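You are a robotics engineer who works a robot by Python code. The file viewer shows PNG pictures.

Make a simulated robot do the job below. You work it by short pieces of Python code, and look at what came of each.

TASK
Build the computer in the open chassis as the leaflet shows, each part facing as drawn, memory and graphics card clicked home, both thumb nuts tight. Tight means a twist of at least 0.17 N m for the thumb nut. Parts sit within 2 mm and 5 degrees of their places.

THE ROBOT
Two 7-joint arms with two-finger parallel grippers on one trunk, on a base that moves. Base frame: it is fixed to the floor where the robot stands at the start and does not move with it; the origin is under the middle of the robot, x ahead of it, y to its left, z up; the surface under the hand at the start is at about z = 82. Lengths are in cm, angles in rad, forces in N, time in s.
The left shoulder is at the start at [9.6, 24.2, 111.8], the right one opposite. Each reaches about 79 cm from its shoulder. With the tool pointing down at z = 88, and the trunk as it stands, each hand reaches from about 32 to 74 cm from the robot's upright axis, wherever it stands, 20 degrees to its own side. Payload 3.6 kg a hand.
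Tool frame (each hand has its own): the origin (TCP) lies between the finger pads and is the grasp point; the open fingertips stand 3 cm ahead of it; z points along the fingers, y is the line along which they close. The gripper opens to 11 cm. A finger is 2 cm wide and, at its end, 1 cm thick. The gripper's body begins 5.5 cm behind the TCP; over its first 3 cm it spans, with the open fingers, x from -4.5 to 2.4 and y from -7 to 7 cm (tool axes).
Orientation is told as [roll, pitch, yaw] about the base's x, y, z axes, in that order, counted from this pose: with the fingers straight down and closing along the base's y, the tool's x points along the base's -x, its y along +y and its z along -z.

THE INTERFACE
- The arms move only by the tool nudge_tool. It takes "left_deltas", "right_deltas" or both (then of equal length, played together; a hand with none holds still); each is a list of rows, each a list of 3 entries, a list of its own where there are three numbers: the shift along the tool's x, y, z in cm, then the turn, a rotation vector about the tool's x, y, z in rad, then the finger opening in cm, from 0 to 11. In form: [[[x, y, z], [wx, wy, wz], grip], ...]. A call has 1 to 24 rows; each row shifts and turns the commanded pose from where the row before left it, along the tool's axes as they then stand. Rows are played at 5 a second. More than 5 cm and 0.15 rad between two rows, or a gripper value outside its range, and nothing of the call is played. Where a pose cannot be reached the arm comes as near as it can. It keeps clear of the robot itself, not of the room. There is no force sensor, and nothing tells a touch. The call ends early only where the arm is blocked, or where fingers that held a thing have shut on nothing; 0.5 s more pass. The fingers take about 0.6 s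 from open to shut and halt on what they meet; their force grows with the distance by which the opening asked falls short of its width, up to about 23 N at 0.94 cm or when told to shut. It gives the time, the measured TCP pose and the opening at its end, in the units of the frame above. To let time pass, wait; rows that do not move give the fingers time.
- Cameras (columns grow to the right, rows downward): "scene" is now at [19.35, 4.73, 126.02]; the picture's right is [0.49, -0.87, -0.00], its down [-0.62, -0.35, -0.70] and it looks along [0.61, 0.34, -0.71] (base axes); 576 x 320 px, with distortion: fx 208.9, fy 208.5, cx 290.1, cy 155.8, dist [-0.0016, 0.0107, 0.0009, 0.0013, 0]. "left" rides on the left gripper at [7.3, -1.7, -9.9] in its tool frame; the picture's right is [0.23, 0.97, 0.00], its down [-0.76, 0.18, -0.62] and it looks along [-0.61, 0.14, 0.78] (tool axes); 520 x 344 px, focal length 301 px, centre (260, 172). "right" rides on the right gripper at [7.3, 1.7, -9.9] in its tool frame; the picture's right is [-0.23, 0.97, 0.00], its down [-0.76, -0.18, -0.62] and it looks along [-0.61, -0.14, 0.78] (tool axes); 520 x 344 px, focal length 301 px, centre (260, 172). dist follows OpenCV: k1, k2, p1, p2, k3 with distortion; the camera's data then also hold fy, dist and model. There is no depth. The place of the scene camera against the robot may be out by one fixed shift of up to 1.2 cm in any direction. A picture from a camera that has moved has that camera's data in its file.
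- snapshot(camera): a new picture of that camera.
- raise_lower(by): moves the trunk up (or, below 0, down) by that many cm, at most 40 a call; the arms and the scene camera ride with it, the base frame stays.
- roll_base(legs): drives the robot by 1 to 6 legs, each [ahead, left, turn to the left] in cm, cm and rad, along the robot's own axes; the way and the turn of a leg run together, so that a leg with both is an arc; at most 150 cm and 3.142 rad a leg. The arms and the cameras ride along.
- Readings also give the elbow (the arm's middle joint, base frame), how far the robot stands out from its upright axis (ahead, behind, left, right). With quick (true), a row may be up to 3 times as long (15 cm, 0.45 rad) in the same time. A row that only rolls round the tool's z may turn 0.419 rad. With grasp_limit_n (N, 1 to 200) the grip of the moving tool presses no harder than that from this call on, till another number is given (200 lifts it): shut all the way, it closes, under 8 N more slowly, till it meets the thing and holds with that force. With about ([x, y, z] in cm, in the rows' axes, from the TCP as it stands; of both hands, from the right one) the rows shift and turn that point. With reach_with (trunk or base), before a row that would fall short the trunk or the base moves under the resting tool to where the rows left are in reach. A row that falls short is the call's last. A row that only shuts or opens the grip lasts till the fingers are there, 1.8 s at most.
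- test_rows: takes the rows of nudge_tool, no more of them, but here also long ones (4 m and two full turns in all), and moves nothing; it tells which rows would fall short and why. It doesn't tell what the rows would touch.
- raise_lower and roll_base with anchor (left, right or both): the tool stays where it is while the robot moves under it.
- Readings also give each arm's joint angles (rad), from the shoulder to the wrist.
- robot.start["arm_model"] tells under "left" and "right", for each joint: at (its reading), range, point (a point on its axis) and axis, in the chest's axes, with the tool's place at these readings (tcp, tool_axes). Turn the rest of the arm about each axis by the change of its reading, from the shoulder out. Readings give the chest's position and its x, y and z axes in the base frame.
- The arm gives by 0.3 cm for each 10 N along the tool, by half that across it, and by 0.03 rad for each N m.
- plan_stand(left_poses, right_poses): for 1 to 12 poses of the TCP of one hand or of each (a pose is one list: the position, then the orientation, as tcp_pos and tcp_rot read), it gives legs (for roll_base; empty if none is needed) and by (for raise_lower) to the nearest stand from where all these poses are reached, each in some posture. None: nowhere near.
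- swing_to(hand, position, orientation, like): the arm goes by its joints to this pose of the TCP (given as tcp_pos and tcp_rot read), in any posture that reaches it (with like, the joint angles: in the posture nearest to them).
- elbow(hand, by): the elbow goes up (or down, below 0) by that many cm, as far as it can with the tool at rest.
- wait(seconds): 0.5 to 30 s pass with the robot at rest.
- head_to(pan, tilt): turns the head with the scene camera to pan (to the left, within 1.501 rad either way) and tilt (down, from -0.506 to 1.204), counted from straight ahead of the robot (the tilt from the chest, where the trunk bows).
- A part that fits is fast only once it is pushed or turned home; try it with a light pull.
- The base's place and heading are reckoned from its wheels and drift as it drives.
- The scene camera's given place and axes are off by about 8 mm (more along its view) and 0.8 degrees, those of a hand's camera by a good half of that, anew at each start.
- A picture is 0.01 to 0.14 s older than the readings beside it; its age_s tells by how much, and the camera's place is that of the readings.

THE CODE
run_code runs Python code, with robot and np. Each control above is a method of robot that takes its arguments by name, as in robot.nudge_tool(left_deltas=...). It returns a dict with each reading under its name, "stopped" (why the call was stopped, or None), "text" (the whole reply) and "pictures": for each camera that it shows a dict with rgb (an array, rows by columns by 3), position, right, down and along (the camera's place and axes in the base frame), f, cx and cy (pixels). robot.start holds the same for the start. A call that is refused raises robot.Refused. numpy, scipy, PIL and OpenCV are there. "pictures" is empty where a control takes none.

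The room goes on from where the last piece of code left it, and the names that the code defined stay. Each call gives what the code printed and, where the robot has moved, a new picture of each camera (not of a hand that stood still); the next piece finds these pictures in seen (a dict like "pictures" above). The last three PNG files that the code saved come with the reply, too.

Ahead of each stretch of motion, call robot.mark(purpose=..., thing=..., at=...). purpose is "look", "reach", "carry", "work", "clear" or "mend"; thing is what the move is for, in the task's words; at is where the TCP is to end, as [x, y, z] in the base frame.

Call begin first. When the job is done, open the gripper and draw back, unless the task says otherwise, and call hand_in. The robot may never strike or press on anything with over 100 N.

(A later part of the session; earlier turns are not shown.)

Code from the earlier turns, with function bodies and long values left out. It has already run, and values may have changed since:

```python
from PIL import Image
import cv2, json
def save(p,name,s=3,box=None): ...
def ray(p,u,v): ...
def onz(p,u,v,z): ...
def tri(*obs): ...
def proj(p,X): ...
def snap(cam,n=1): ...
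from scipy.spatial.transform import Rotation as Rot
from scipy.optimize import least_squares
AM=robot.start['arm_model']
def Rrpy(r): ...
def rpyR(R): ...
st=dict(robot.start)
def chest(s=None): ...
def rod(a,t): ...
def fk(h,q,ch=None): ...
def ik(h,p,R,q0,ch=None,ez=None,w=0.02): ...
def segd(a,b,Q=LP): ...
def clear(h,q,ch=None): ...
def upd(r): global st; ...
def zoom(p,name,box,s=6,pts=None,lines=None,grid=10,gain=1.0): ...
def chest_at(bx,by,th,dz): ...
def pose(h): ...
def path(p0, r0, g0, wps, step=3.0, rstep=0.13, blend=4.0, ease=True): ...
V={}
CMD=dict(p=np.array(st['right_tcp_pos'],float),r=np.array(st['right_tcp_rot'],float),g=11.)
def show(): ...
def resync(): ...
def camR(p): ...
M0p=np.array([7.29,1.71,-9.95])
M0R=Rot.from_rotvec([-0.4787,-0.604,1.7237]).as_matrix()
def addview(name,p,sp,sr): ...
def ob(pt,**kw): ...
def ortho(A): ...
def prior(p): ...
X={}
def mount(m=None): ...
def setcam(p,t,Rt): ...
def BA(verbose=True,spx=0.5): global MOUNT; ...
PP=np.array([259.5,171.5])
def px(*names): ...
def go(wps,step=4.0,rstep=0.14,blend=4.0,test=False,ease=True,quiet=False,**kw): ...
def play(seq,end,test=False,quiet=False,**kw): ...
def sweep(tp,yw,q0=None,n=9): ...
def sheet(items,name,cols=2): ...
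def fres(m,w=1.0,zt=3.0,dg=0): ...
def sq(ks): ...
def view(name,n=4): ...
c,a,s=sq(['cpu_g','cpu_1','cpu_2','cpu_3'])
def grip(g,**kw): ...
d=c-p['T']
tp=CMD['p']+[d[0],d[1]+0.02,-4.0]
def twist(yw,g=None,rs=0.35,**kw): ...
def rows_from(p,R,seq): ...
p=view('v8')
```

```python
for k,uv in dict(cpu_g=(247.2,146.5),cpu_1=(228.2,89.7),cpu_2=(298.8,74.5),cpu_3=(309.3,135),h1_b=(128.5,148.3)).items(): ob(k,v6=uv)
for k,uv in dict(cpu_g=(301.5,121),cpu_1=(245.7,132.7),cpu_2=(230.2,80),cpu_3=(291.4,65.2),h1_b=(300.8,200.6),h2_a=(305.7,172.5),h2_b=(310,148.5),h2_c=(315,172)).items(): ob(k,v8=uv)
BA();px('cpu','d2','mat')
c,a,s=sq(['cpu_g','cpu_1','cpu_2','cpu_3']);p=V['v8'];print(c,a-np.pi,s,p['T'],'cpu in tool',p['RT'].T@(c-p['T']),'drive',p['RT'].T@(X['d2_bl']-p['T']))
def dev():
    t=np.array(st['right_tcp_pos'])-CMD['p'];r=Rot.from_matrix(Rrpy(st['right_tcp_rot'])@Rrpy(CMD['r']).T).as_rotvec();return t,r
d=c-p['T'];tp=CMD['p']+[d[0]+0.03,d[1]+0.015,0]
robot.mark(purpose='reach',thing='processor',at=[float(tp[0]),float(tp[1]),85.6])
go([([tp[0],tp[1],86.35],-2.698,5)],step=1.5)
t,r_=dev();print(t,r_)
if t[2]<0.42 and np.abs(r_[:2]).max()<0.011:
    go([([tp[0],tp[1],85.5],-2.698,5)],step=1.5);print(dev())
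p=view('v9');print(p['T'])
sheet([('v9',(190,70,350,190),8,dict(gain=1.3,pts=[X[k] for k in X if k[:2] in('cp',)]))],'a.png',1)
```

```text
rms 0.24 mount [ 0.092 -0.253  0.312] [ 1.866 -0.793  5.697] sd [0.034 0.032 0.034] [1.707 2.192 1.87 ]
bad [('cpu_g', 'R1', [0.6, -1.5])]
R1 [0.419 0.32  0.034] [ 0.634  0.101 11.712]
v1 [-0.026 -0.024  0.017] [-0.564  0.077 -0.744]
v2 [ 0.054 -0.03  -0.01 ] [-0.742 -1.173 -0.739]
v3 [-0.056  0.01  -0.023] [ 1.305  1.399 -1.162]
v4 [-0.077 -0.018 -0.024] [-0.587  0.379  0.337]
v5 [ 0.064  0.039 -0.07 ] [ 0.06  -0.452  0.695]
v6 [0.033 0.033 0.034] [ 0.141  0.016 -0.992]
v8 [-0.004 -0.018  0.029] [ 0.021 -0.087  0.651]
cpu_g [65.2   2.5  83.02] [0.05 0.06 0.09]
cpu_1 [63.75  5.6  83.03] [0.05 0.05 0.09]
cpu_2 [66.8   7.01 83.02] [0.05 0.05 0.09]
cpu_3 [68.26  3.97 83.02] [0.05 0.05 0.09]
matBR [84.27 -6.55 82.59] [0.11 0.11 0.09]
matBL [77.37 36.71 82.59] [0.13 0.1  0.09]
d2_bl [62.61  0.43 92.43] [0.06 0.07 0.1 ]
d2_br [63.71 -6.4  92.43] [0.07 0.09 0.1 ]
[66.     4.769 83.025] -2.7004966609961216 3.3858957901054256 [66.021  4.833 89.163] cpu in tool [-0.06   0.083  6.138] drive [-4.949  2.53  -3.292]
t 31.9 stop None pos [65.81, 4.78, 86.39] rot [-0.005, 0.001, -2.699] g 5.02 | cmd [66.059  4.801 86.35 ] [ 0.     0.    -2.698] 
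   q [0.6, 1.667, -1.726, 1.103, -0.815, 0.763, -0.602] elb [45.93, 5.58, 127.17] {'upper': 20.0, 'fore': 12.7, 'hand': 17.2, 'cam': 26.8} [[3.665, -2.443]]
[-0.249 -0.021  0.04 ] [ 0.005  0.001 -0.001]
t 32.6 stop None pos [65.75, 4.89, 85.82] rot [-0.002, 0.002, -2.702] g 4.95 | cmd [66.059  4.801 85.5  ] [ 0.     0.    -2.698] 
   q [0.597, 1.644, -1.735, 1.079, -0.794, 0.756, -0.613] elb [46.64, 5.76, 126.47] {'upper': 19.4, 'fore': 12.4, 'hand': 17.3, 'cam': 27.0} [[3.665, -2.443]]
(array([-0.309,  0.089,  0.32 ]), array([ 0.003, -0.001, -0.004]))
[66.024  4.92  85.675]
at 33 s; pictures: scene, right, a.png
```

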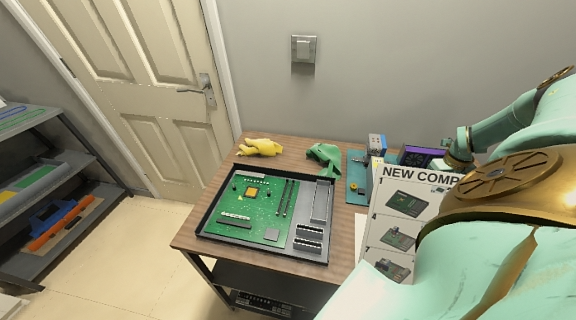

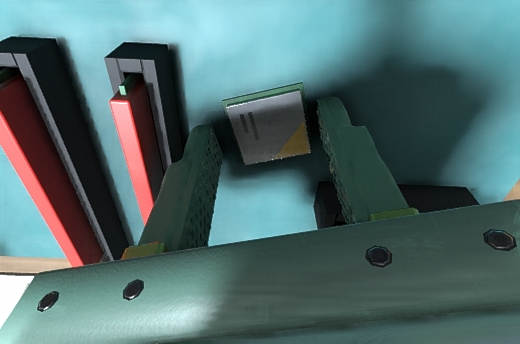

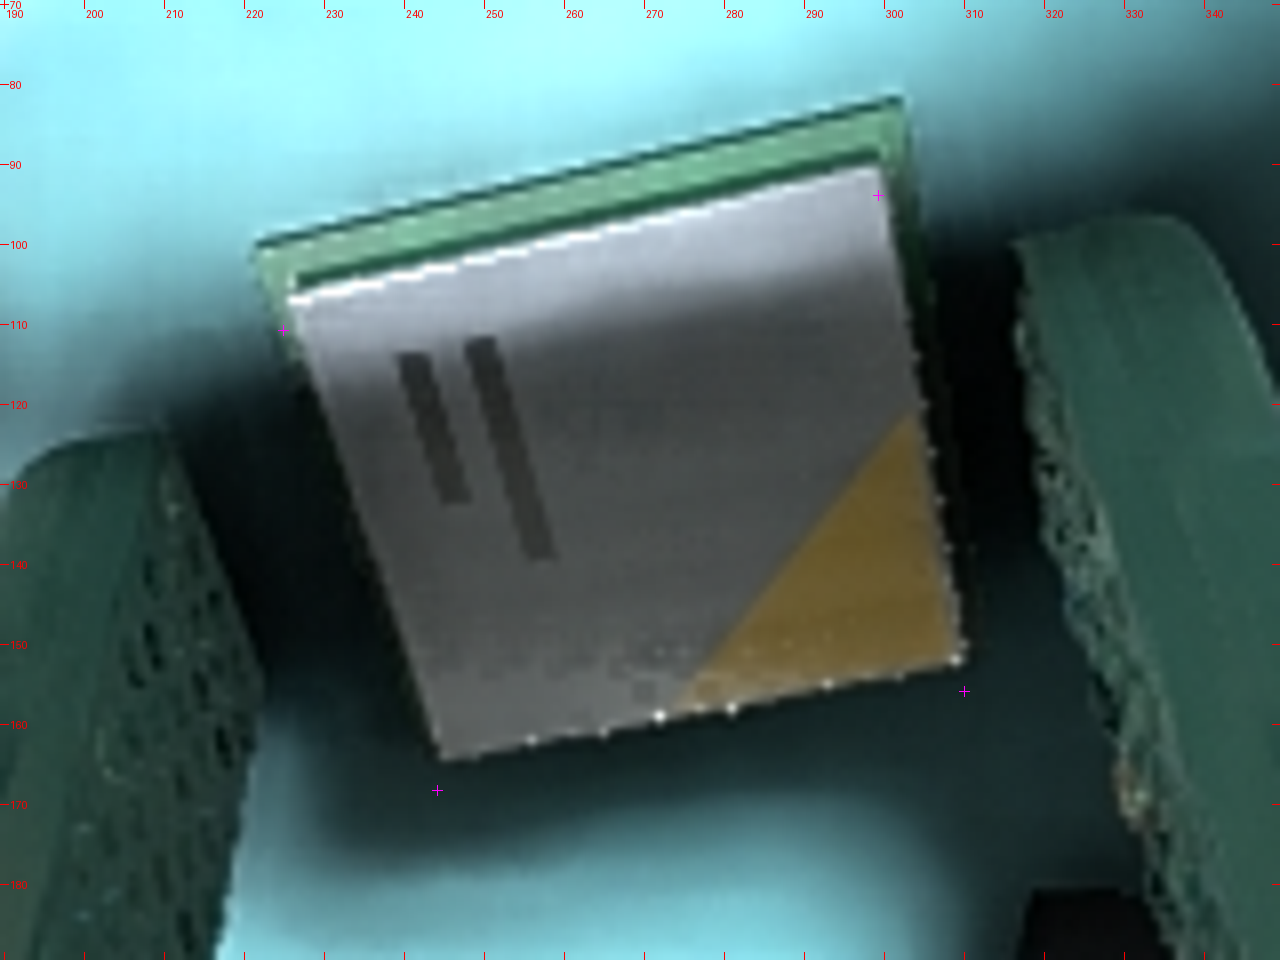

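```python
def toolcam():
    mp,mR=mount();return dict(position=mp,right=mR[:,0],down=mR[:,1],along=mR[:,2],f=301.4,cx=PP[0],cy=PP[1])
def prior(p):
    Rc=ortho(camR(p['raw']));Rt=Rc@M0R.T;t=p['raw']['position']-Rt@M0p
    if 'tcp' in p: t=(t+p['tcp'])/2;Rt=ortho(Rt+Rrpy(p['rot']))
    return t,Rt
def locate(p,Q,UV,spx=0.4,quiet=False):
    t0,R0_=prior(p);Q=np.array(Q,float);UV=np.array(UV,float)
    def f(x):
        setcam(p,t0+x[:3],Rot.from_rotvec(x[3:]).as_matrix()@R0_);return np.r_[(proj(p,Q)-UV).ravel()/spx,x[:3]/0.1,x[3:]/0.002]
    s=least_squares(f,np.zeros(6),loss='soft_l1',f_scale=2);f(s.x)
    if not quiet:print('located',p['T'],rpyR(p['RT']),'shift',s.x[:3],'rms',np.sqrt(np.mean((s.fun[:-6]*spx)**2)).round(2),'n',len(Q))
    return p
o=dict(cpu_g=(310,152.2),cpu_1=(244.5,164.7),cpu_2=(225,106.6),cpu_3=(299.3,90),h2_b=(318.6,180.5))
for k,uv in o.items():ob(k,v9=uv)
locate(p,[X[k] for k in o],list(o.values()));print('cpu in tool',p['RT'].T@(c-p['T']))
print('substrate corners',[onz(p,*uv,z) for uv in[(221,101),(302.5,82)] for z in(82.7,82.8)])
```

```text
located [65.904  4.899 85.824] [-0.002  0.002 -2.702] shift [ 0.017 -0.006  0.076] rms 0.18 n 5
cpu in tool [0.025 0.162 2.799]
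substrate corners [array([66.878,  7.241, 82.7  ]), array([66.927,  7.237, 82.8  ]), array([68.503,  3.856, 82.7  ]), array([68.539,  3.878, 82.8  ])]
at 33 s; pictures: none, as the robot has not moved
```

```python
go([(CMD['p']+[0.08,-0.13,-0.22],-2.699,5)])
grip(0,grasp_limit_n=15)
p=view('v10');print(p['T'])
sheet([('v10',(190,70,350,190),8,dict(gain=1.6,pts=[X[k] for k in X if k[:2] in('cp',)]))],'a.png',1)
```

```text
t 33.0 stop None pos [65.77, 4.87, 85.82] rot [0.0, 0.0, -2.704] g 4.85 | cmd [66.139  4.671 85.28 ] [ 0.     0.    -2.699] 
   q [0.595, 1.639, -1.737, 1.07, -0.792, 0.761, -0.614] elb [46.29, 6.03, 125.95] {'upper': 19.3, 'fore': 12.3, 'hand': 17.2, 'cam': 27.0} [[3.665, -2.269]]
t 34.0 stop stopped in row 1 (right hand): the arm was blocked; the commanded pose is now the measured one pos [66.17, 4.81, 85.88] rot [-0.002, -0.001, -2.705] g 3.73 | cmd [66.139  4.671 85.28 ] [ 0.     0.    -2.699] 
   q [0.595, 1.641, -1.735, 1.065, -0.789, 0.768, -0.621] elb [46.29, 6.03, 125.95] {'upper': 19.2, 'fore': 12.3, 'hand': 17.4, 'cam': 27.2} [[3.665, -2.443]]
[66.107  4.828 85.814]
at 34 s; pictures: scene, right, a.png
```

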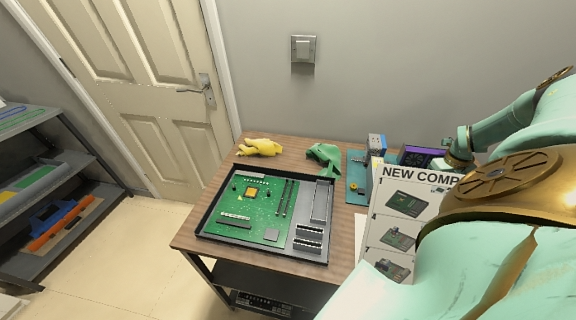

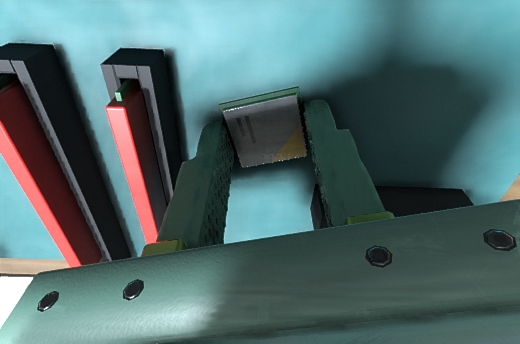

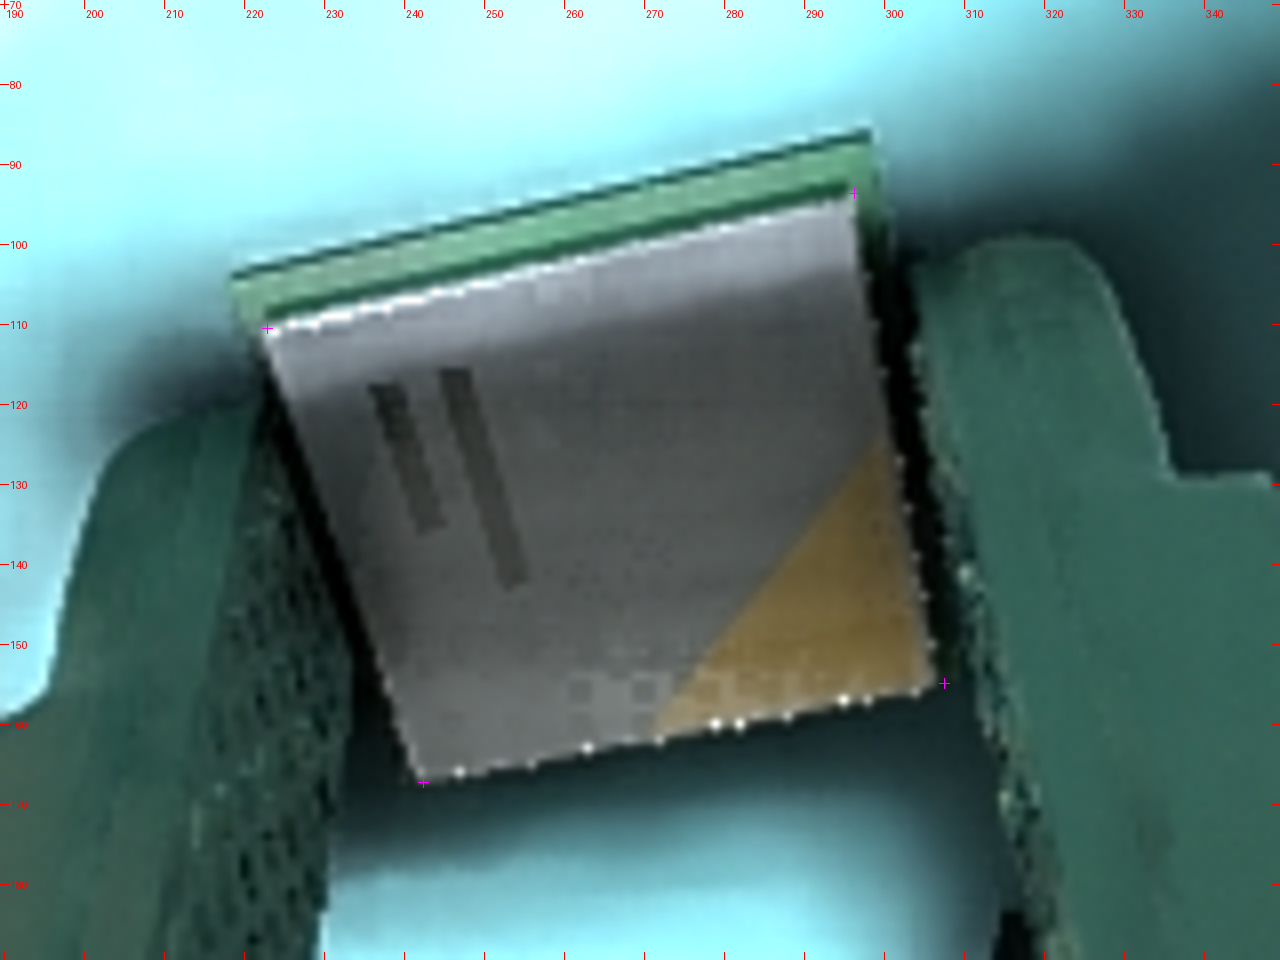

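```python
CMD.update(p=np.array([66.08,4.82,85.82]),r=np.array([0,0,-2.702]),g=0)
sk=np.mean([onz(V['v1'],*uv,84.0) for uv in[(308,109),(335,107),(333.5,130),(308.5,132.5)]],0);print(sk)
robot.mark(purpose='carry',thing='processor',at=[float(sk[0]),float(sk[1]),87.2])
go([([66.12,4.85,89],-2.702,0)],step=1.5)
assert st['right_gripper_width']>3.3
go([([66.1,4.9,100],-2.75,0),([61,33,101],-3.6,0),([sk[0]+3,sk[1]-5,98],-4.56,0)],blend=6,rstep=0.145)
p=view('v11');print(p['T'])
zoom(p,'a.png',(0,0,520,260),3,grid=20)
```

```text
[41.563 63.07  84.   ]
t 36.0 stop None pos [65.88, 4.52, 88.92] rot [-0.002, -0.001, -2.705] g 3.69 | cmd [66.12  4.85 89.  ] [ 0.     0.    -2.702] 
   q [0.592, 1.735, -1.674, 1.157, -0.883, 0.803, -0.572] elb [45.83, 4.41, 128.9] {'upper': 21.9, 'fore': 13.8, 'hand': 17.1, 'cam': 25.9} [[3.665, -2.443]]
t 40.8 stop None pos [44.65, 57.98, 97.94] rot [0.001, -0.003, 1.721] g 3.69 | cmd [44.563 58.07  98.   ] [ 0.    0.   -4.56] 
   q [-1.114, 2.499, 0.604, 1.541, -1.429, 1.031, 2.85] elb [45.2, 34.74, 134.33] {'upper': 26.4, 'fore': 26.4, 'hand': 29.5, 'cam': 22.0} [[0.175, -5.76]]
[44.614 57.951 97.963]
at 41 s; pictures: scene, right, a.png
```

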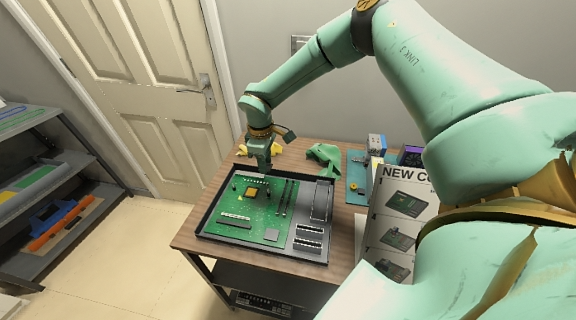

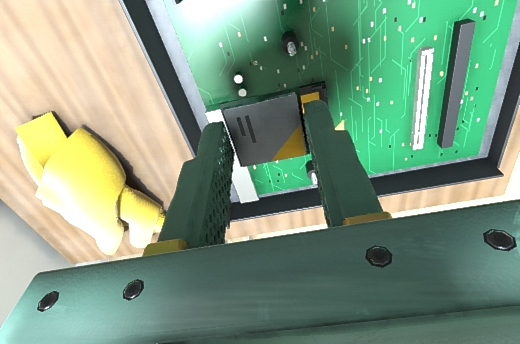

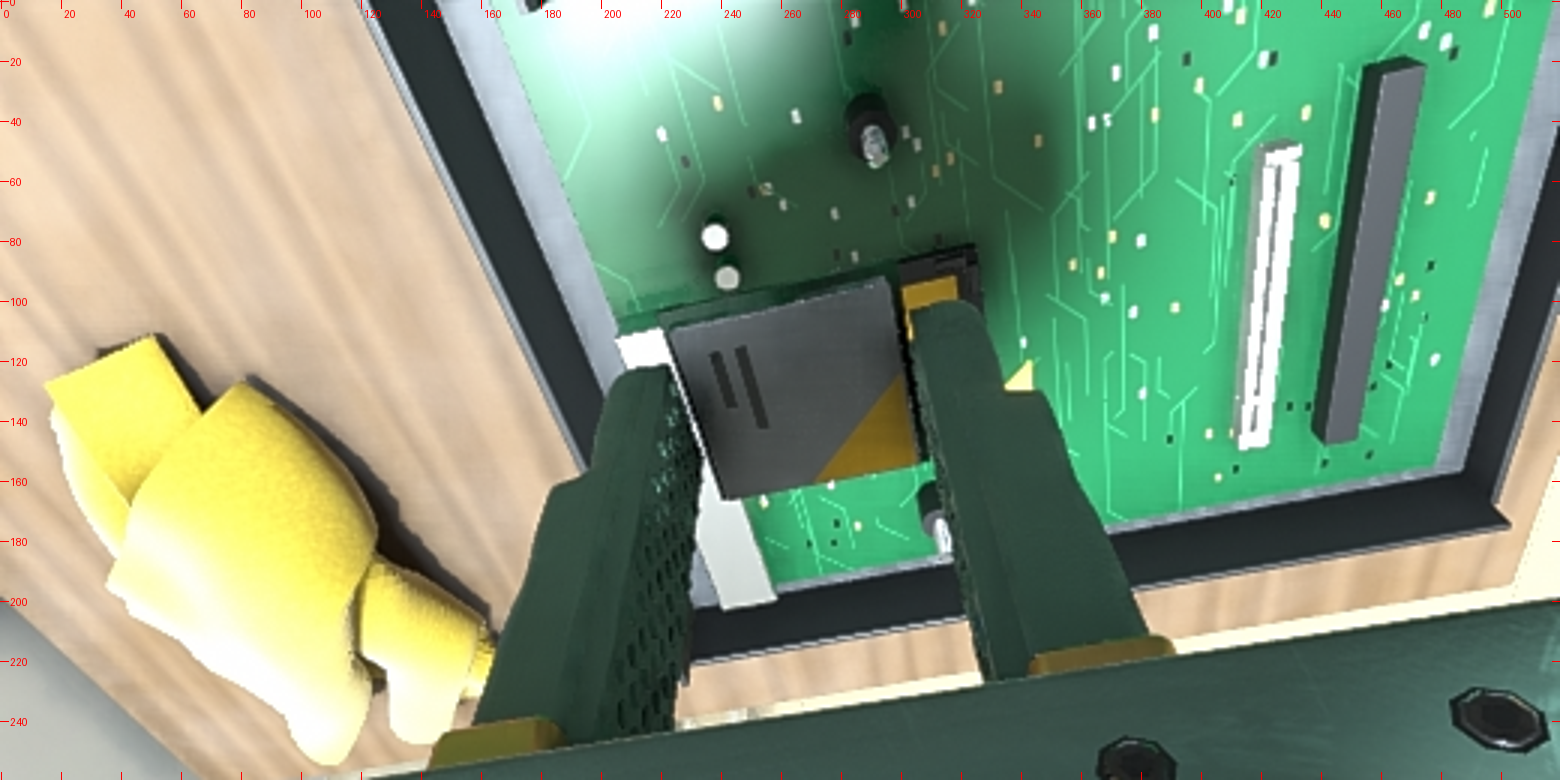

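```python
go([([sk[0],sk[1],94.5],-4.555,0)]);p=view('v12');print(p['T'])
BY=0.157;BO=np.array([41.56,63.07]);ZB=83.7
def B2W(a,b,z=None):
    a=np.asarray(a,float);b=np.asarray(b,float)
    return np.stack([BO[0]+a*np.cos(BY)-b*np.sin(BY),BO[1]+a*np.sin(BY)+b*np.cos(BY),np.zeros_like(a)+(ZB if z is None else z)],-1)
def W2B(Q):
    Q=np.asarray(Q,float);d=Q[...,:2]-BO
    return np.stack([d[...,0]*np.cos(BY)+d[...,1]*np.sin(BY),-d[...,0]*np.sin(BY)+d[...,1]*np.cos(BY),Q[...,2]],-1)
def rect(p,a0,a1,b0,b1,z,res=30):
    A,B=np.meshgrid(a1-np.arange(int((a1-a0)*res))/res,b1-np.arange(int((b1-b0)*res))/res,indexing='ij')
    uv=proj(p,B2W(A,B,z).reshape(-1,3)).reshape(A.shape+(2,)).astype(np.float32)
    return cv2.remap(p['rgb'].astype(np.float32),uv[...,0],uv[...,1],cv2.INTER_CUBIC)
ims=[rect(V[n],-17,10,-17,9,ZB,24) for n in('v0','v1','v11','v12')]
Image.fromarray(np.clip(np.vstack([np.hstack(ims[:2]),np.hstack(ims[2:])]),0,255).astype(np.uint8)).save('b.png')
zoom(p,'a.png',(130,0,520,220),4,grid=10,gain=1.3)
```

```text
Traceback (most recent call last):
  File "code34", line 2, in <module>
    go([([sk[0],sk[1],94.5],-4.555,0)]);p=view('v12');print(p['T'])
    ~~^^^^^^^^^^^^^^^^^^^^^^^^^^^^^^^^^
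  File "code20", line 6, in go
    return play(seq,wps[-1],test,quiet,**kw)
  File "code20", line 12, in play
    if 'every row is in reach' not in t: raise RuntimeError('not moved: '+t)
                                         ^^^^^^^^^^^^^^^^^^^^^^^^^^^^^^^^^^^
RuntimeError: not moved: right hand would fall short: row 1, 2 (row 1: joint 1, 2 at its end (1 is at the shoulder); short by 1.1 cm and 0.0 rad; another posture of the arm reaches the last pose; with reach_with the robot looks for a place from which the rows are in reach)
at 41 s; pictures: scene
```

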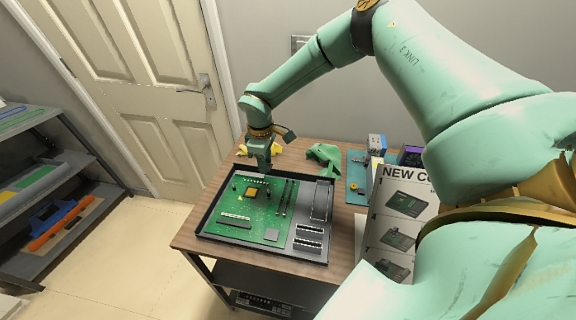

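```python
m=AM['right'];AT=np.array(m['at']);AX=np.array(m['axis']);AX/=np.linalg.norm(AX,axis=1)[:,None];PT=np.array(m['point']);RG=np.array(m['range'])
SH=PT[1];Q4=np.linspace(0.3,2.6,200)
W4=np.array([rod(AX[3],q-AT[3])@(PT[5]-PT[3])+PT[3]-SH for q in Q4]);D4=np.linalg.norm(W4,axis=1)
LT=np.array([[43.6,28.8,108.6],[49.9,-13.0,108.6]]);LB=np.array([[28.8,26.3,82.4],[35.1,-15.5,82.4]])
LP=np.array([(LT[0]*(1-a)+LT[1]*a)*b+(LB[0]*(1-a)+LB[1]*a)*(1-b) for a in np.linspace(0,1,44) for b in np.linspace(0,1,31)])
LE=LT[0]+np.linspace(0,1,22)[:,None]*(LT[1]-LT[0])
SW=np.radians(np.arange(-90,121,5))
def segdv(A,B):
    d=B-A;t=np.clip(np.einsum('nkj,nj->nk',LE[None]-A[:,None],d)/(d*d).sum(1)[:,None],0,1)
    return np.linalg.norm(LE[None]-A[:,None]-t[...,None]*d[:,None],axis=2).min(1)
def swivel(tp,ch):
    c,C=ch;ww=np.array(tp,float)+[0,0,19];w=C.T@(ww-c)-SH;d=np.linalg.norm(w)
    if d>D4[0] or d<D4[-1]:return None
    q4=np.interp(-d,-D4,Q4);R4=rod(AX[3],q4-AT[3]);w0=R4@(PT[5]-PT[3])+PT[3]-SH;e0=PT[3]-SH;f0=R4@(PT[4]-PT[3])+e0
    a0=w0/d;b0=e0-(e0@a0)*a0;b0/=np.linalg.norm(b0);F0=np.stack([a0,b0,np.cross(a0,b0)],1)
    a=w/d;z=C[2];up=z-(z@a)*a;up/=np.linalg.norm(up);rt=np.cross(a,up)
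    b=np.cos(SW)[:,None]*up+np.sin(SW)[:,None]*rt
    Rs=np.stack([np.tile(a,(len(SW),1)),b,np.cross(a,b)],2)@F0.T
    u=Rs@AX[2];out={}
    E=(Rs@e0+SH)@C.T+c;Fo=(Rs@f0+SH)@C.T+c;Ww=np.tile(ww,(len(SW),1))
    cl=np.minimum(np.minimum(segdv(E,Fo),segdv(Fo,Ww)),segdv(np.tile(C@SH+c,(len(SW),1)),E)-1.5)
    for br in'AB':
        q2=np.arcsin(np.clip(-u[:,1],-1,1));q1=np.arctan2(u[:,0],-u[:,2])
        if br=='B':q2=np.pi-q2;q1=q1+np.pi
        q1=(q1+2.2)%(2*np.pi)-2.2
        R12=Rot.from_rotvec((q1-AT[0])[:,None]*AX[0])*Rot.from_rotvec((q2-AT[1])[:,None]*AX[1])
        q3=(R12.inv()*Rot.from_matrix(Rs)).as_rotvec()@AX[2]+AT[2];q3=(q3+np.pi)%(2*np.pi)-np.pi
        q=np.stack([q1,q2,q3,np.full(len(SW),q4)],1);out[br]=(q,np.minimum(q-RG[:4,0],RG[:4,1]-q).min(1))
    return out,cl,E
TG=dict(ram1=[61.5,9.5,88],ram2=[61,14,88],cool=[72,27.5,92],nutA=[56,31.3,86.7],nutB=[64.5,20.7,86.7],d1=[58.3,-3.7,92],d2=[63,-3,92],gpu=[76.5,9.3,91],psu=[59.3,25,90.5],sock=[41.6,63.1,87.3],stud=[40.6,69.3,90],slot=[44,51,89],bay=[32,39,92],pb=[48,39,91],gs=[31,60,93])
def report(ch,names=None,lift=12):
    for n in names or TG:
        s=n.ljust(5)
        for dz in(0,lift):
            o=swivel(np.array(TG[n])+[0,0,dz],ch)
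            if o is None:s+=' out';continue
            for br in'AB':
                ok=o[0][br][1]>0.05;ok2=ok&(o[1]>7.5)
                s+=' | %s '%br+('%4d..%4d cl%5.1f'%(np.degrees(SW[ok2]).min(),np.degrees(SW[ok2]).max(),o[1][ok].max()) if ok2.any() else '   none    cl%5.1f'%(o[1][ok].max() if ok.any() else 0))
        print(s)
report(chest())
def score(stand,br,names=None):
    ch=chest_at(*stand);sc=[]
    for n in names or TG:
        for dz in(0,12):
            o=swivel(np.array(TG[n])+[0,0,dz],ch)
            if o is None:sc.append((-9,n));continue
            sc.append((float(np.max(np.minimum(np.minimum(o[0][br][1]*15,o[1]-6),(o[0][br][0][:,3]-0.45)*15))),n))
    return min(sc)
def basex(y,th,gap=2.7):
    sup=19.5
    for a in(1.047,-1.047,np.pi):
        d=th+a-0.15;sup=max(sup,27.3*np.cos(d)+6.5*abs(np.sin(d)))
    return 26.2-0.15*(y-25)-(sup+gap)/0.989
res=[]
for th in(0.6,0.8,0.95,1.108,1.3,1.55,1.8,2.0):
  for y in(18,22,26.35,30,34,38):
    for dz in(0,5,10,15,20):
      for br in'AB':
        sd=(round(basex(y,th),1),y,th,dz);res.append((score(sd,br),br,sd))
for br in'AB':
    for x in sorted([x for x in res if x[1]==br],reverse=True)[:8]:print(x)
```

```text
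ram1  | A  -85..  10 cl 13.8 | B  -25..  65 cl 13.8 | A  -90.. 110 cl 18.1 | B  -50.. 110 cl 18.1
ram2  | A  -90..  20 cl 14.0 | B  -25..  70 cl 14.0 | A  -90.. 110 cl 18.3 | B  -40.. 110 cl 18.3
cool  | A  -90..  95 cl 17.0 | B    none    cl  0.0 | A  -90.. 119 cl 24.9 | B  -29..  75 cl 25.0
nutA  | A  -90..  75 cl 11.2 | B   -5..  45 cl 11.9 | A  -90.. 100 cl 15.6 | B    5..  85 cl 15.6
nutB  | A  -90..  75 cl 15.9 | B   -5..  50 cl 16.5 | A  -90.. 105 cl 21.4 | B  -29.. 105 cl 21.4
d1    | A  -90.. -20 cl 10.0 | B  -45..  55 cl 10.0 | A  -90.. 119 cl 17.4 | B  -59.. 119 cl 17.4
d2    | A  -90.. -14 cl 14.3 | B  -40..  75 cl 14.3 | A  -90.. 119 cl 20.4 | B  -59.. 119 cl 20.4
gpu   out | A  -90.. 119 cl 19.6 | B  -25..  70 cl 19.7
psu   | A  -90..  85 cl 14.5 | B  -20..  70 cl 14.6 | A  -90.. 110 cl 19.8 | B    0.. 110 cl 19.8
sock  | A   45..  95 cl 18.7 | B    none    cl  0.0 | A   45.. 110 cl 23.8 | B    none    cl  0.0
stud  | A  -45.. 119 cl 27.0 | B    none    cl  0.0 | A   40.. 119 cl 25.1 | B    none    cl  0.0
slot  | A  -45..  85 cl 22.2 | B    none    cl  0.0 | A   59.. 105 cl 21.6 | B   35..  65 cl 24.4
bay   | A   65..  75 cl  9.9 | B   35..  45 cl 14.4 | A    none    cl  0.0 | B    none    cl  0.0
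pb    | A  -75..  75 cl 11.2 | B   14..  55 cl 11.1 | A  -65.. 105 cl 17.4 | B   25..  80 cl 17.4
gs    | A   45..  95 cl 23.6 | B    none    cl  0.0 | A   45.. 115 cl 27.4 | B    none    cl  0.0
((2.0681722166821306, 'gpu'), 'A', (np.float64(-4.7), 26.35, 0.8, 5))
((1.8074533576353178, 'stud'), 'A', (np.float64(-4.5), 22, 0.95, 5))
((1.7742415765322095, 'bay'), 'A', (np.float64(-3.6), 18, 1.108, 5))
((1.0188303725175807, 'bay'), 'A', (np.float64(-4.7), 26.35, 0.8, 0))
((0.9740464097346213, 'bay'), 'A', (np.float64(-4.5), 22, 0.95, 0))
((0.7475852847414766, 'bay'), 'A', (np.float64(-3.6), 18, 1.3, 15))
((0.5928698517841835, 'bay'), 'A', (np.float64(-3.6), 18, 1.108, 0))
((0.4107166787353056, 'bay'), 'A', (np.float64(-4.2), 22, 1.108, 10))
((-0.9193611083778652, 'stud'), 'B', (np.float64(-3.6), 18, 1.3, 5))
((-2.0241998450868093, 'stud'), 'B', (np.float64(-4.2), 22, 1.108, 0))
((-3.0487420316658764, 'stud'), 'B', (np.float64(-3.6), 18, 1.3, 10))
((-3.132545838876366, 'stud'), 'B', (np.float64(-5.7), 30, 0.95, 5))
((-3.191437583536161, 'stud'), 'B', (np.float64(-4.2), 22, 1.108, 5))
((-3.870419300292267, 'stud'), 'B', (np.float64(-4.2), 22, 1.3, 15))
((-4.0819610905867325, 'stud'), 'B', (np.float64(-5.1), 26.35, 0.95, 0))
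((-4.755967361464942, 'stud'), 'B', (np.float64(-3.6), 18, 1.108, 0))
at 41 s; pictures: none, as the robot has not moved
```

```python
def report(ch,names=None,lift=12):
    for n in names or TG:
        s=n.ljust(5)
        for dz in(0,lift):
            o=swivel(np.array(TG[n])+[0,0,dz],ch)
            if o is None:s+=' out';continue
            for br in'AB':
                ok=o[0][br][1]>0.03
                s+=' |%s '%br+''.join('.' if not k else ('#' if c>=10 else str(int(c))) for k,c in list(zip(ok,o[1]))[10:39:2])
            s+=' q4 %.2f '%o[0]['A'][0][0,3]
        print(s)
print(np.degrees(SW[10:39:2]))
for sd in((-5.5,26.35,1.108,15),(-5.5,26.35,1.108,7),(-5.5,26.35,1.108,0),(-5.5,26.35,1.108,-6),(-4.7,26.35,0.8,6),(-4.2,20,1.3,5)):
    print(sd);report(chest_at(*sd))
```

```text
sock  |A #.......#####86 |B ............... q4 1.17  |A .........###### |B ............... q4 1.39 
stud  |A #.......####### |B ............... q4 0.85  |A #.......####### |B ............... q4 1.08 
slot  |A .........####73 |B ............... q4 1.67  |A #.........##### |B ........###.... q4 1.85 
bay   |A ..........#8753 |B ........#...... q4 2.36  |A ............... |B ............... q4 2.53 
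pb    |A #..........8764 |B .....####9..... q4 1.92  |A ##..........### |B ......#######.. q4 2.07 
gs    |A .........#####7 |B ............... q4 1.67  |A .........###### |B ............... q4 1.79 
(-5.5, 26.35, 1.108, 7)
ram1  |A ####.........10 |B #########875310 q4 1.63  |A ###............ |B ##############8 q4 1.70 
ram2  |A #####........10 |B #########976310 q4 1.70  |A ####........... |B ..############7 q4 1.78 
cool  |A ####........742 |B ###########9... q4 1.16  |A ######........8 |B ..############. q4 1.19 
nutA  |A ####........521 |B ....######985.. q4 1.89  |A ######........4 |B ......#######84 q4 1.99 
nutB  |A #######.....410 |B ##########97410 q4 1.55  |A #####.........6 |B ...##########96 q4 1.65 
d1    |A 99............2 |B 999999988765432 q4 1.53  |A ##............. |B ############### q4 1.56 
d2    |A ##............2 |B #########987542 q4 1.33  |A ##............. |B ############### q4 1.35 
gpu   |A 899.......76543 |B ..99999987..... q4 0.58  |A ######......... |B ##############9 q4 0.67 
psu   |A ######.......40 |B ...########9740 q4 1.84  |A ####........... |B ......########7 q4 1.88 
sock  |A .........##9743 |B ............... q4 1.48  |A .........####96 |B ..........##... q4 1.57 
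stud  |A ........#####98 |B ............... q4 1.21  |A ........####### |B ............... q4 1.27 
slot  |A ..........##730 |B ........###.... q4 1.91  |A ...........##95 |B ........#####.. q4 1.98 
bay   |A ............... |B ............... q4 2.58  out
pb    |A ##..........640 |B ......###987... q4 2.13  |A ###...........6 |B .......#######. q4 2.17 
gs    |A .........####74 |B ............... q4 1.88  |A ........######9 |B ..........##... q4 1.89 
(-5.5, 26.35, 1.108, 0)
ram1  |A ###...........2 |B #######98753102 q4 1.71  |A ##............. |B .....########86 q4 1.69 
ram2  |A ###...........2 |B ########9864202 q4 1.79  |A ###............ |B ......#######85 q4 1.77 
cool  |A #######.......0 |B .########975310 q4 1.27  |A #####.......... |B ....########864 q4 1.19 
nutA  |A ######.......03 |B .....####986203 q4 2.02  |A ###............ |B .......#####951 q4 2.02 
nutB  |A #####........03 |B .#########75203 q4 1.67  |A ###............ |B .....#######963 q4 1.67 
d1    |A 9.............. |B 999999887654321 q4 1.55  |A #.............. |B #####......#### q4 1.48 
d2    |A #.............. |B ########9875420 q4 1.35  |A #.............. |B ##############9 q4 1.28 
gpu   |A 56677.........0 |B 566777766543200 q4 0.74  |A 99##........... |B 99#######998765 q4 0.62 
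psu   |A ####..........1 |B ....######97411 q4 1.93  |A ###............ |B .......######84 q4 1.88 
sock  |A .........#86422 |B .........#8.... q4 1.66  |A .........##9753 |B ..........#97.. q4 1.65 
stud  |A .........##9877 |B ............... q4 1.40  |A ........#####98 |B ............... q4 1.35 
slot  |A #..........6300 |B ........##96... q4 2.06  |A ...........#852 |B ........####85. q4 2.03 
bay   out |A ............... |B ............... q4 2.59 
pb    |A ###..........00 |B .......#987740. q4 2.24  |A ##............. |B ........#####63 q4 2.18 
gs    |A .........##9644 |B ..........#9... q4 1.99  |A ........#####86 |B ..........###8. q4 1.91 
(-5.5, 26.35, 1.108, -6)
ram1  |A 89............. |B 89####987542014 q4 1.73  |A #.............. |B .........###974 q4 1.63 
ram2  |A 9#............. |B ..#####98642014 q4 1.82  |A ##............. |B .........###964 q4 1.72 
cool  |A 88999.......... |B ...999987653001 q4 1.31  |A ####........... |B .....#####87531 q4 1.14 
nutA  |A ####..........6 |B ......999864026 q4 2.09  |A ##............. |B ........####730 q4 2.00 
nutB  |A 89#...........5 |B ...######853025 q4 1.72  |A ##............. |B .......#####741 q4 1.64 
d1    |A ............... |B 899988876554210 q4 1.52  |A ............... |B ###.........##9 q4 1.36 
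d2    |A 7.............. |B 79#####98754210 q4 1.32  |A ............... |B #############98 q4 1.15 
gpu   |A 2233........... |B 223344433210000 q4 0.77  |A 44............. |B 444444444443322 q4 0.41 
psu   |A ###............ |B ......###985203 q4 1.96  |A ##............. |B .........####63 q4 1.83 
sock  |A .........863235 |B .........8632.. q4 1.76  |A .........#86433 |B ..........8643. q4 1.68 
stud  |A .........#97778 |B ...........77.. q4 1.50  |A ........###9888 |B .............8. q4 1.37 
slot  |A ...........2003 |B ........#8520.. q4 2.13  |A ............410 |B ........###7410 q4 2.02 
bay   out |A ............... |B ............... q4 2.51 
pb    |A ###...........3 |B .......98775203 q4 2.29  |A #.............. |B .........###730 q4 2.13 
gs    |A ........##86445 |B ..........864.. q4 2.05  |A .........##9766 |B ..........#9766 q4 1.88 
(-4.7, 26.35, 0.8, 6)
ram1  |A ####........311 |B ...######9753.. q4 1.64  |A ######........7 |B .....#########7 q4 1.71 
ram2  |A ###.........411 |B ....#####986... q4 1.68  |A ######........7 |B ......########7 q4 1.75 
cool  |A ##.......#98642 |B .....#####..... q4 0.97  |A ###.......####8 |B ......#######.. q4 0.98 
nutA  |A 9.........98410 |B .......###9.... q4 1.74  |A ##.........##73 |B .......######.. q4 1.83 
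nutB  |A ##........97420 |B .....#####9.... q4 1.47  |A ###.........#85 |B ......#######.. q4 1.56 
d1    |A 99999.........2 |B 999999988765432 q4 1.65  |A ####........... |B ....########### q4 1.67 
d2    |A ######.......32 |B #########987532 q4 1.44  |A ####........... |B ...############ q4 1.45 
gpu   |A 78.......765432 |B ............... q4 0.55  |A ###.......###98 |B #############.. q4 0.62 
psu   |A ##.........9741 |B ......#####9... q4 1.73  |A ###.........##6 |B .......#######. q4 1.77 
sock  |A ........###8654 |B ............... q4 1.05  |A ........#####97 |B ............... q4 1.15 
stud  |A ........####### |B ............... q4 0.52  |A .......######## |B ............... q4 0.62 
slot  |A .........##8630 |B ............... q4 1.63  |A ........#####85 |B ............... q4 1.68 
bay   |A .........##8630 |B ..........#.... q4 2.35  |A ........######6 |B .........####.. q4 2.36 
pb    |A ..........87630 |B ........998.... q4 1.92  |A ..........###96 |B ........#####.. q4 1.95 
gs    |A .......#####963 |B ............... q4 1.54  |A ......########9 |B ............... q4 1.54 
(-4.2, 20, 1.3, 5)
ram1  |A ###...........1 |B #########875301 q4 1.75  |A ##............. |B #############97 q4 1.80 
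ram2  |A ###...........1 |B #########986301 q4 1.81  |A ###............ |B ...##########97 q4 1.87 
cool  |A ######.......41 |B ###########8641 q4 1.29  |A #####.......... |B .############97 q4 1.29 
nutA  |A ######.......00 |B ...########8400 q4 1.98  |A ####..........3 |B ......#######73 q4 2.05 
nutB  |A #####........11 |B ###########7411 q4 1.67  |A ####........... |B ..###########74 q4 1.74 
d1    |A 9.............. |B 999999988...... q4 1.65  |A ............... |B #####.......... q4 1.65 
d2    |A #.............. |B #########98653. q4 1.46  |A ............... |B #########....## q4 1.46 
gpu   |A 9###.........31 |B 9########986431 q4 0.86  |A ###............ |B #############97 q4 0.88 
psu   |A #####.........0 |B ..#########9630 q4 1.93  |A ###............ |B ......#######95 q4 1.95 
sock  |A #........##8632 |B .........#..... q4 1.51  |A #.........###75 |B .........###... q4 1.57 
stud  |A #........###987 |B ............... q4 1.23  |A #........###### |B ..........##... q4 1.26 
slot  |A #..........8630 |B .......####8... q4 1.95  |A ##..........#85 |B .......######.. q4 1.99 
bay   out out
pb    |A ####.........30 |B ......###98873. q4 2.19  |A ####..........5 |B .......######95 q4 2.20 
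gs    |A .........###864 |B .........##.... q4 1.87  |A .........#####8 |B .........####.. q4 1.86
at 41 s; pictures: none, as the robot has not moved
```

```python
def reportB(ch,names,lift=12):
    for n in names:
        s=n.ljust(5)
        for dz in(0,lift):
            o=swivel(np.array(TG[n])+[0,0,dz],ch)
            if o is None:s+=' out';continue
            ok=o[0]['B'][1]>0.03
            s+=' |'+''.join('.' if not k else ('#' if c>=10 else str(int(c))) for k,c in list(zip(ok,o[1]))[10:39:2])+' %.2f'%o[0]['A'][0][0,3]
        print(s)
for sd in((-5.5,26.35,1.6,15),(-5.5,26.35,1.75,15),(-5.5,26.35,1.9,15),(-5.5,26.35,1.65,9),(-5.5,26.35,1.8,9),(-4,21,1.8,10),(-4,21,1.9,14)):
    print(sd);reportB(chest_at(*sd),['ram1','cool','nutA','nutB','sock','stud','slot'])
```

```text
(-5.5, 26.35, 1.6, 15)
ram1  |........98..... 1.23 |########....... 1.43
cool  |#############86 0.95 |############### 1.13
nutA  |.########9875.. 1.74 |#############.. 1.95
nutB  |####...###9863. 1.26 |############... 1.48
sock  |....#####...... 1.70 |.....#######... 1.90
stud  |.....###....... 1.55 |......######... 1.71
slot  |...#########... 2.01 |.....#########9 2.20
(-5.5, 26.35, 1.75, 15)
ram1  |............... 1.04 |............... 1.27
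cool  |........#####87 0.81 |############### 1.01
nutA  |#########97.... 1.69 |#########...... 1.89
nutB  |........##9.... 1.13 |#########...... 1.37
sock  |...########.... 1.79 |....########### 1.99
stud  |....######..... 1.66 |.....########.. 1.82
slot  |.###########852 2.05 |...###########8 2.24
(-5.5, 26.35, 1.9, 15)
ram1  |#.............. 0.76 |............... 1.05
cool  |##.......###987 0.51 |......######### 0.81
nutA  |.......#....... 1.59 |######......... 1.80
nutB  |#.............. 0.94 |......#........ 1.20
sock  |..###########85 1.84 |...###########9 2.04
stud  |..##########... 1.74 |....########### 1.90
slot  |############8.. 2.05 |#############.. 2.24
(-5.5, 26.35, 1.65, 9)
ram1  |......#9....... 1.24 |...###......... 1.36
cool  |###########9753 1.01 |##############9 1.08
nutA  |########987.... 1.84 |########....... 1.96
nutB  |##########8.... 1.33 |#########...... 1.46
sock  |....########... 1.91 |......########8 2.03
stud  |.....#######... 1.76 |......#######.. 1.84
slot  |..##########730 2.18 |......########6 2.28
(-5.5, 26.35, 1.8, 9)
ram1  |............... 1.02 |............... 1.15
cool  |......#####8754 0.81 |..############# 0.90
nutA  |#######99...... 1.75 |######......... 1.88
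nutB  |.......##...... 1.16 |....###........ 1.30
sock  |..###########64 1.97 |.....#########8 2.09
stud  |....##########. 1.84 |......######### 1.92
slot  |###########9630 2.18 |.......#######5 2.29
(-4, 21, 1.8, 10)
ram1  |............... 1.29 |............... 1.42
cool  |############864 1.02 |############### 1.10
nutA  |#########9..... 1.83 |#######........ 1.97
nutB  |......###...... 1.34 |#######........ 1.49
sock  |...#########... 1.82 |.....#########8 1.95
stud  |....########... 1.66 |.....#########. 1.75
slot  |.###########840 2.11 |......########6 2.23
(-4, 21, 1.9, 14)
ram1  |............... 1.12 |............... 1.32
cool  |.......#####986 0.84 |...############ 1.02
nutA  |#########...... 1.71 |#######........ 1.90
nutB  |........#...... 1.18 |....###........ 1.39
sock  |..##########... 1.75 |...############ 1.93
stud  |..#########.... 1.61 |....########### 1.76
slot  |############852 2.03 |...###########8 2.20
at 41 s; pictures: none, as the robot has not moved
```

```python
for sd in((-5.5,26.35,1.42,15),(-5.5,26.35,1.5,15),(-5.5,26.35,1.42,10),(-5.5,26.35,1.48,11),(-5.5,26.35,1.54,11),(-6,29.5,1.42,11)):
    print(sd);reportB(chest_at(*sd),['ram1','cool','nutA','sock','stud','slot','d1','d2','psu','pb'])
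```

```text
(-5.5, 26.35, 1.42, 15)
ram1  |#########9764.. 1.37 |############... 1.56
cool  |..###########86 1.02 |############### 1.19
nutA  |..########98630 1.76 |##############8 1.97
sock  |............... 1.56 |.......####.... 1.75
stud  |............... 1.37 |.......####.... 1.53
slot  |.....#####..... 1.93 |......#######.. 2.10
d1    |.......887..... 1.22 |.#######....... 1.36
d2    |.......###987.. 0.97 |..#########.... 1.15
psu   |############853 1.71 |############### 1.86
pb    |..#######997653 2.08 |.....#########9 2.24
(-5.5, 26.35, 1.5, 15)
ram1  |##....###87.... 1.31 |##########..... 1.51
cool  |.############86 1.00 |############### 1.17
nutA  |.#########97530 1.76 |##############8 1.96
sock  |............... 1.63 |......######... 1.82
stud  |............... 1.45 |.......####.... 1.62
slot  |....#######.... 1.97 |.....#########9 2.15
d1    |.......8....... 1.12 |....###........ 1.28
d2    |........#998... 0.85 |.....####...... 1.05
psu   |###########975. 1.69 |############### 1.84
pb    |.########987652 2.10 |....########### 2.26
(-5.5, 26.35, 1.42, 10)
ram1  |########9865... 1.45 |##########..... 1.57
cool  |############863 1.13 |##############9 1.21
nutA  |##########87421 1.88 |..############7 2.02
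sock  |......####..... 1.72 |.......#####... 1.85
stud  |.......###..... 1.53 |........####... 1.63
slot  |.....#######... 2.07 |......########7 2.18
d1    |.....9988...... 1.25 |..#####........ 1.33
d2    |......###987... 1.02 |..########..... 1.10
psu   |###########9641 1.80 |############### 1.88
pb    |...######987641 2.20 |.......#######7 2.29
(-5.5, 26.35, 1.48, 11)
ram1  |########986.... 1.39 |#########...... 1.53
cool  |############864 1.10 |############### 1.19
nutA  |##########87410 1.85 |##############7 2.01
sock  |......####..... 1.74 |......######... 1.88
stud  |......####..... 1.57 |.......#####... 1.67
slot  |....########... 2.07 |......########7 2.20
d1    |......98....... 1.17 |....##......... 1.27
d2    |.......##98.... 0.92 |....#####...... 1.03
psu   |###########964. 1.76 |############### 1.86
pb    |..#######987641 2.19 |......########8 2.29
(-5.5, 26.35, 1.54, 11)
ram1  |#....###98..... 1.34 |########....... 1.48
cool  |############864 1.07 |############### 1.17
nutA  |#########98641. 1.84 |##############7 1.99
sock  |.....#####..... 1.79 |......#######.. 1.93
stud  |......####..... 1.62 |.......######.. 1.73
slot  |....########85. 2.10 |......########7 2.23
d1    |............... 1.09 |.....#......... 1.19
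d2    |.......#99..... 0.81 |.....###....... 0.94
psu   |###########86.. 1.74 |##########..... 1.84
pb    |.########987541 2.19 |.......#######8 2.30
(-6, 29.5, 1.42, 11)
ram1  |########9865... 1.33 |##########..... 1.47
cool  |############864 1.06 |############### 1.16
nutA  |#########986410 1.84 |##############7 1.99
sock  |......####..... 1.79 |.......#####... 1.94
stud  |.......###..... 1.63 |.......#####... 1.74
slot  |....########... 2.10 |......########7 2.23
d1    |......887...... 1.08 |....###........ 1.18
d2    |.......#9987654 0.80 |....########### 0.93
psu   |###########8642 1.74 |############### 1.84
pb    |..#######987541 2.19 |......########8 2.30
at 41 s; pictures: none, as the robot has not moved
```

```python
r=upd(robot.roll_base(legs=[[0,0,0.37]],anchor='right'));print(r['stopped'],r['robot x, y, heading']);show()
r=upd(robot.raise_lower(by=-4.5));print(r['stopped']);resync();show()
print(st['chest position'])
go([([sk[0],sk[1],93.5],-4.555,0)]);p=view('v12');print(p['T'])
BY=0.157;BO=np.array([41.56,63.07]);ZB=83.7
def B2W(a,b,z=None):
    a=np.asarray(a,float);b=np.asarray(b,float)
    return np.stack([BO[0]+a*np.cos(BY)-b*np.sin(BY),BO[1]+a*np.sin(BY)+b*np.cos(BY),np.zeros_like(a)+(ZB if z is None else z)],-1)
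def W2B(Q):
    Q=np.asarray(Q,float);d=Q[...,:2]-BO
    return np.stack([d[...,0]*np.cos(BY)+d[...,1]*np.sin(BY),-d[...,0]*np.sin(BY)+d[...,1]*np.cos(BY),Q[...,2]],-1)
def rect(p,a0,a1,b0,b1,z,res=30):
    A,B=np.meshgrid(a1-np.arange(int((a1-a0)*res))/res,b1-np.arange(int((b1-b0)*res))/res,indexing='ij')
    uv=proj(p,B2W(A,B,z).reshape(-1,3)).reshape(A.shape+(2,)).astype(np.float32)
    return cv2.remap(p['rgb'].astype(np.float32),uv[...,0],uv[...,1],cv2.INTER_CUBIC)
ims=[rect(V[n],-17,10,-17,9,ZB,24) for n in('v0','v1','v11','v12')]
Image.fromarray(np.clip(np.vstack([np.hstack(ims[:2]),np.hstack(ims[2:])]),0,255).astype(np.uint8)).save('b.png')
zoom(p,'a.png',(130,0,520,220),4,grid=10,gain=1.3)
```

```text
None [-5.36, 26.21, 1.495]
t 44.4 stop None pos [44.1, 58.76, 98.05] rot [-0.002, 0.002, 1.743] g 3.69 | cmd [44.563 58.07  98.   ] [ 0.    0.   -4.56] 
   q [-0.541, 1.888, 0.08, 1.897, -1.789, 1.124, 3.005] elb [49.2, 35.49, 133.11] {'upper': 25.4, 'fore': 26.4, 'hand': 30.3, 'cam': 22.9} [[0.175, -5.76]]
None
t 45.6 stop None pos [44.21, 58.73, 93.47] rot [0.0, 0.0, 1.741] g 3.69 | cmd [44.21 58.73 93.47] [ 0.     0.    -4.542] 
   q [-0.414, 1.843, 0.007, 1.936, -1.841, 1.161, 3.005] elb [49.65, 35.05, 128.26] {'upper': 20.8, 'fore': 22.1, 'hand': 30.3, 'cam': 23.0} [[0.175, -5.76]]
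[-5.1, 30.4, 122.72]
t 47.1 stop None pos [41.32, 63.21, 93.46] rot [0.001, -0.001, 1.729] g 3.69 | cmd [41.563 63.07  93.5  ] [ 0.     0.    -4.555] 
   q [-1.127, 1.805, 0.864, 1.857, -2.002, 1.393, 3.012] elb [49.6, 37.98, 123.62] {'upper': 18.3, 'fore': 19.6, 'hand': 35.0, 'cam': 27.7} [[0.0, -6.109]]
[41.367 63.163 93.476]
at 47 s; pictures: scene, right, left, b.png, a.png
```

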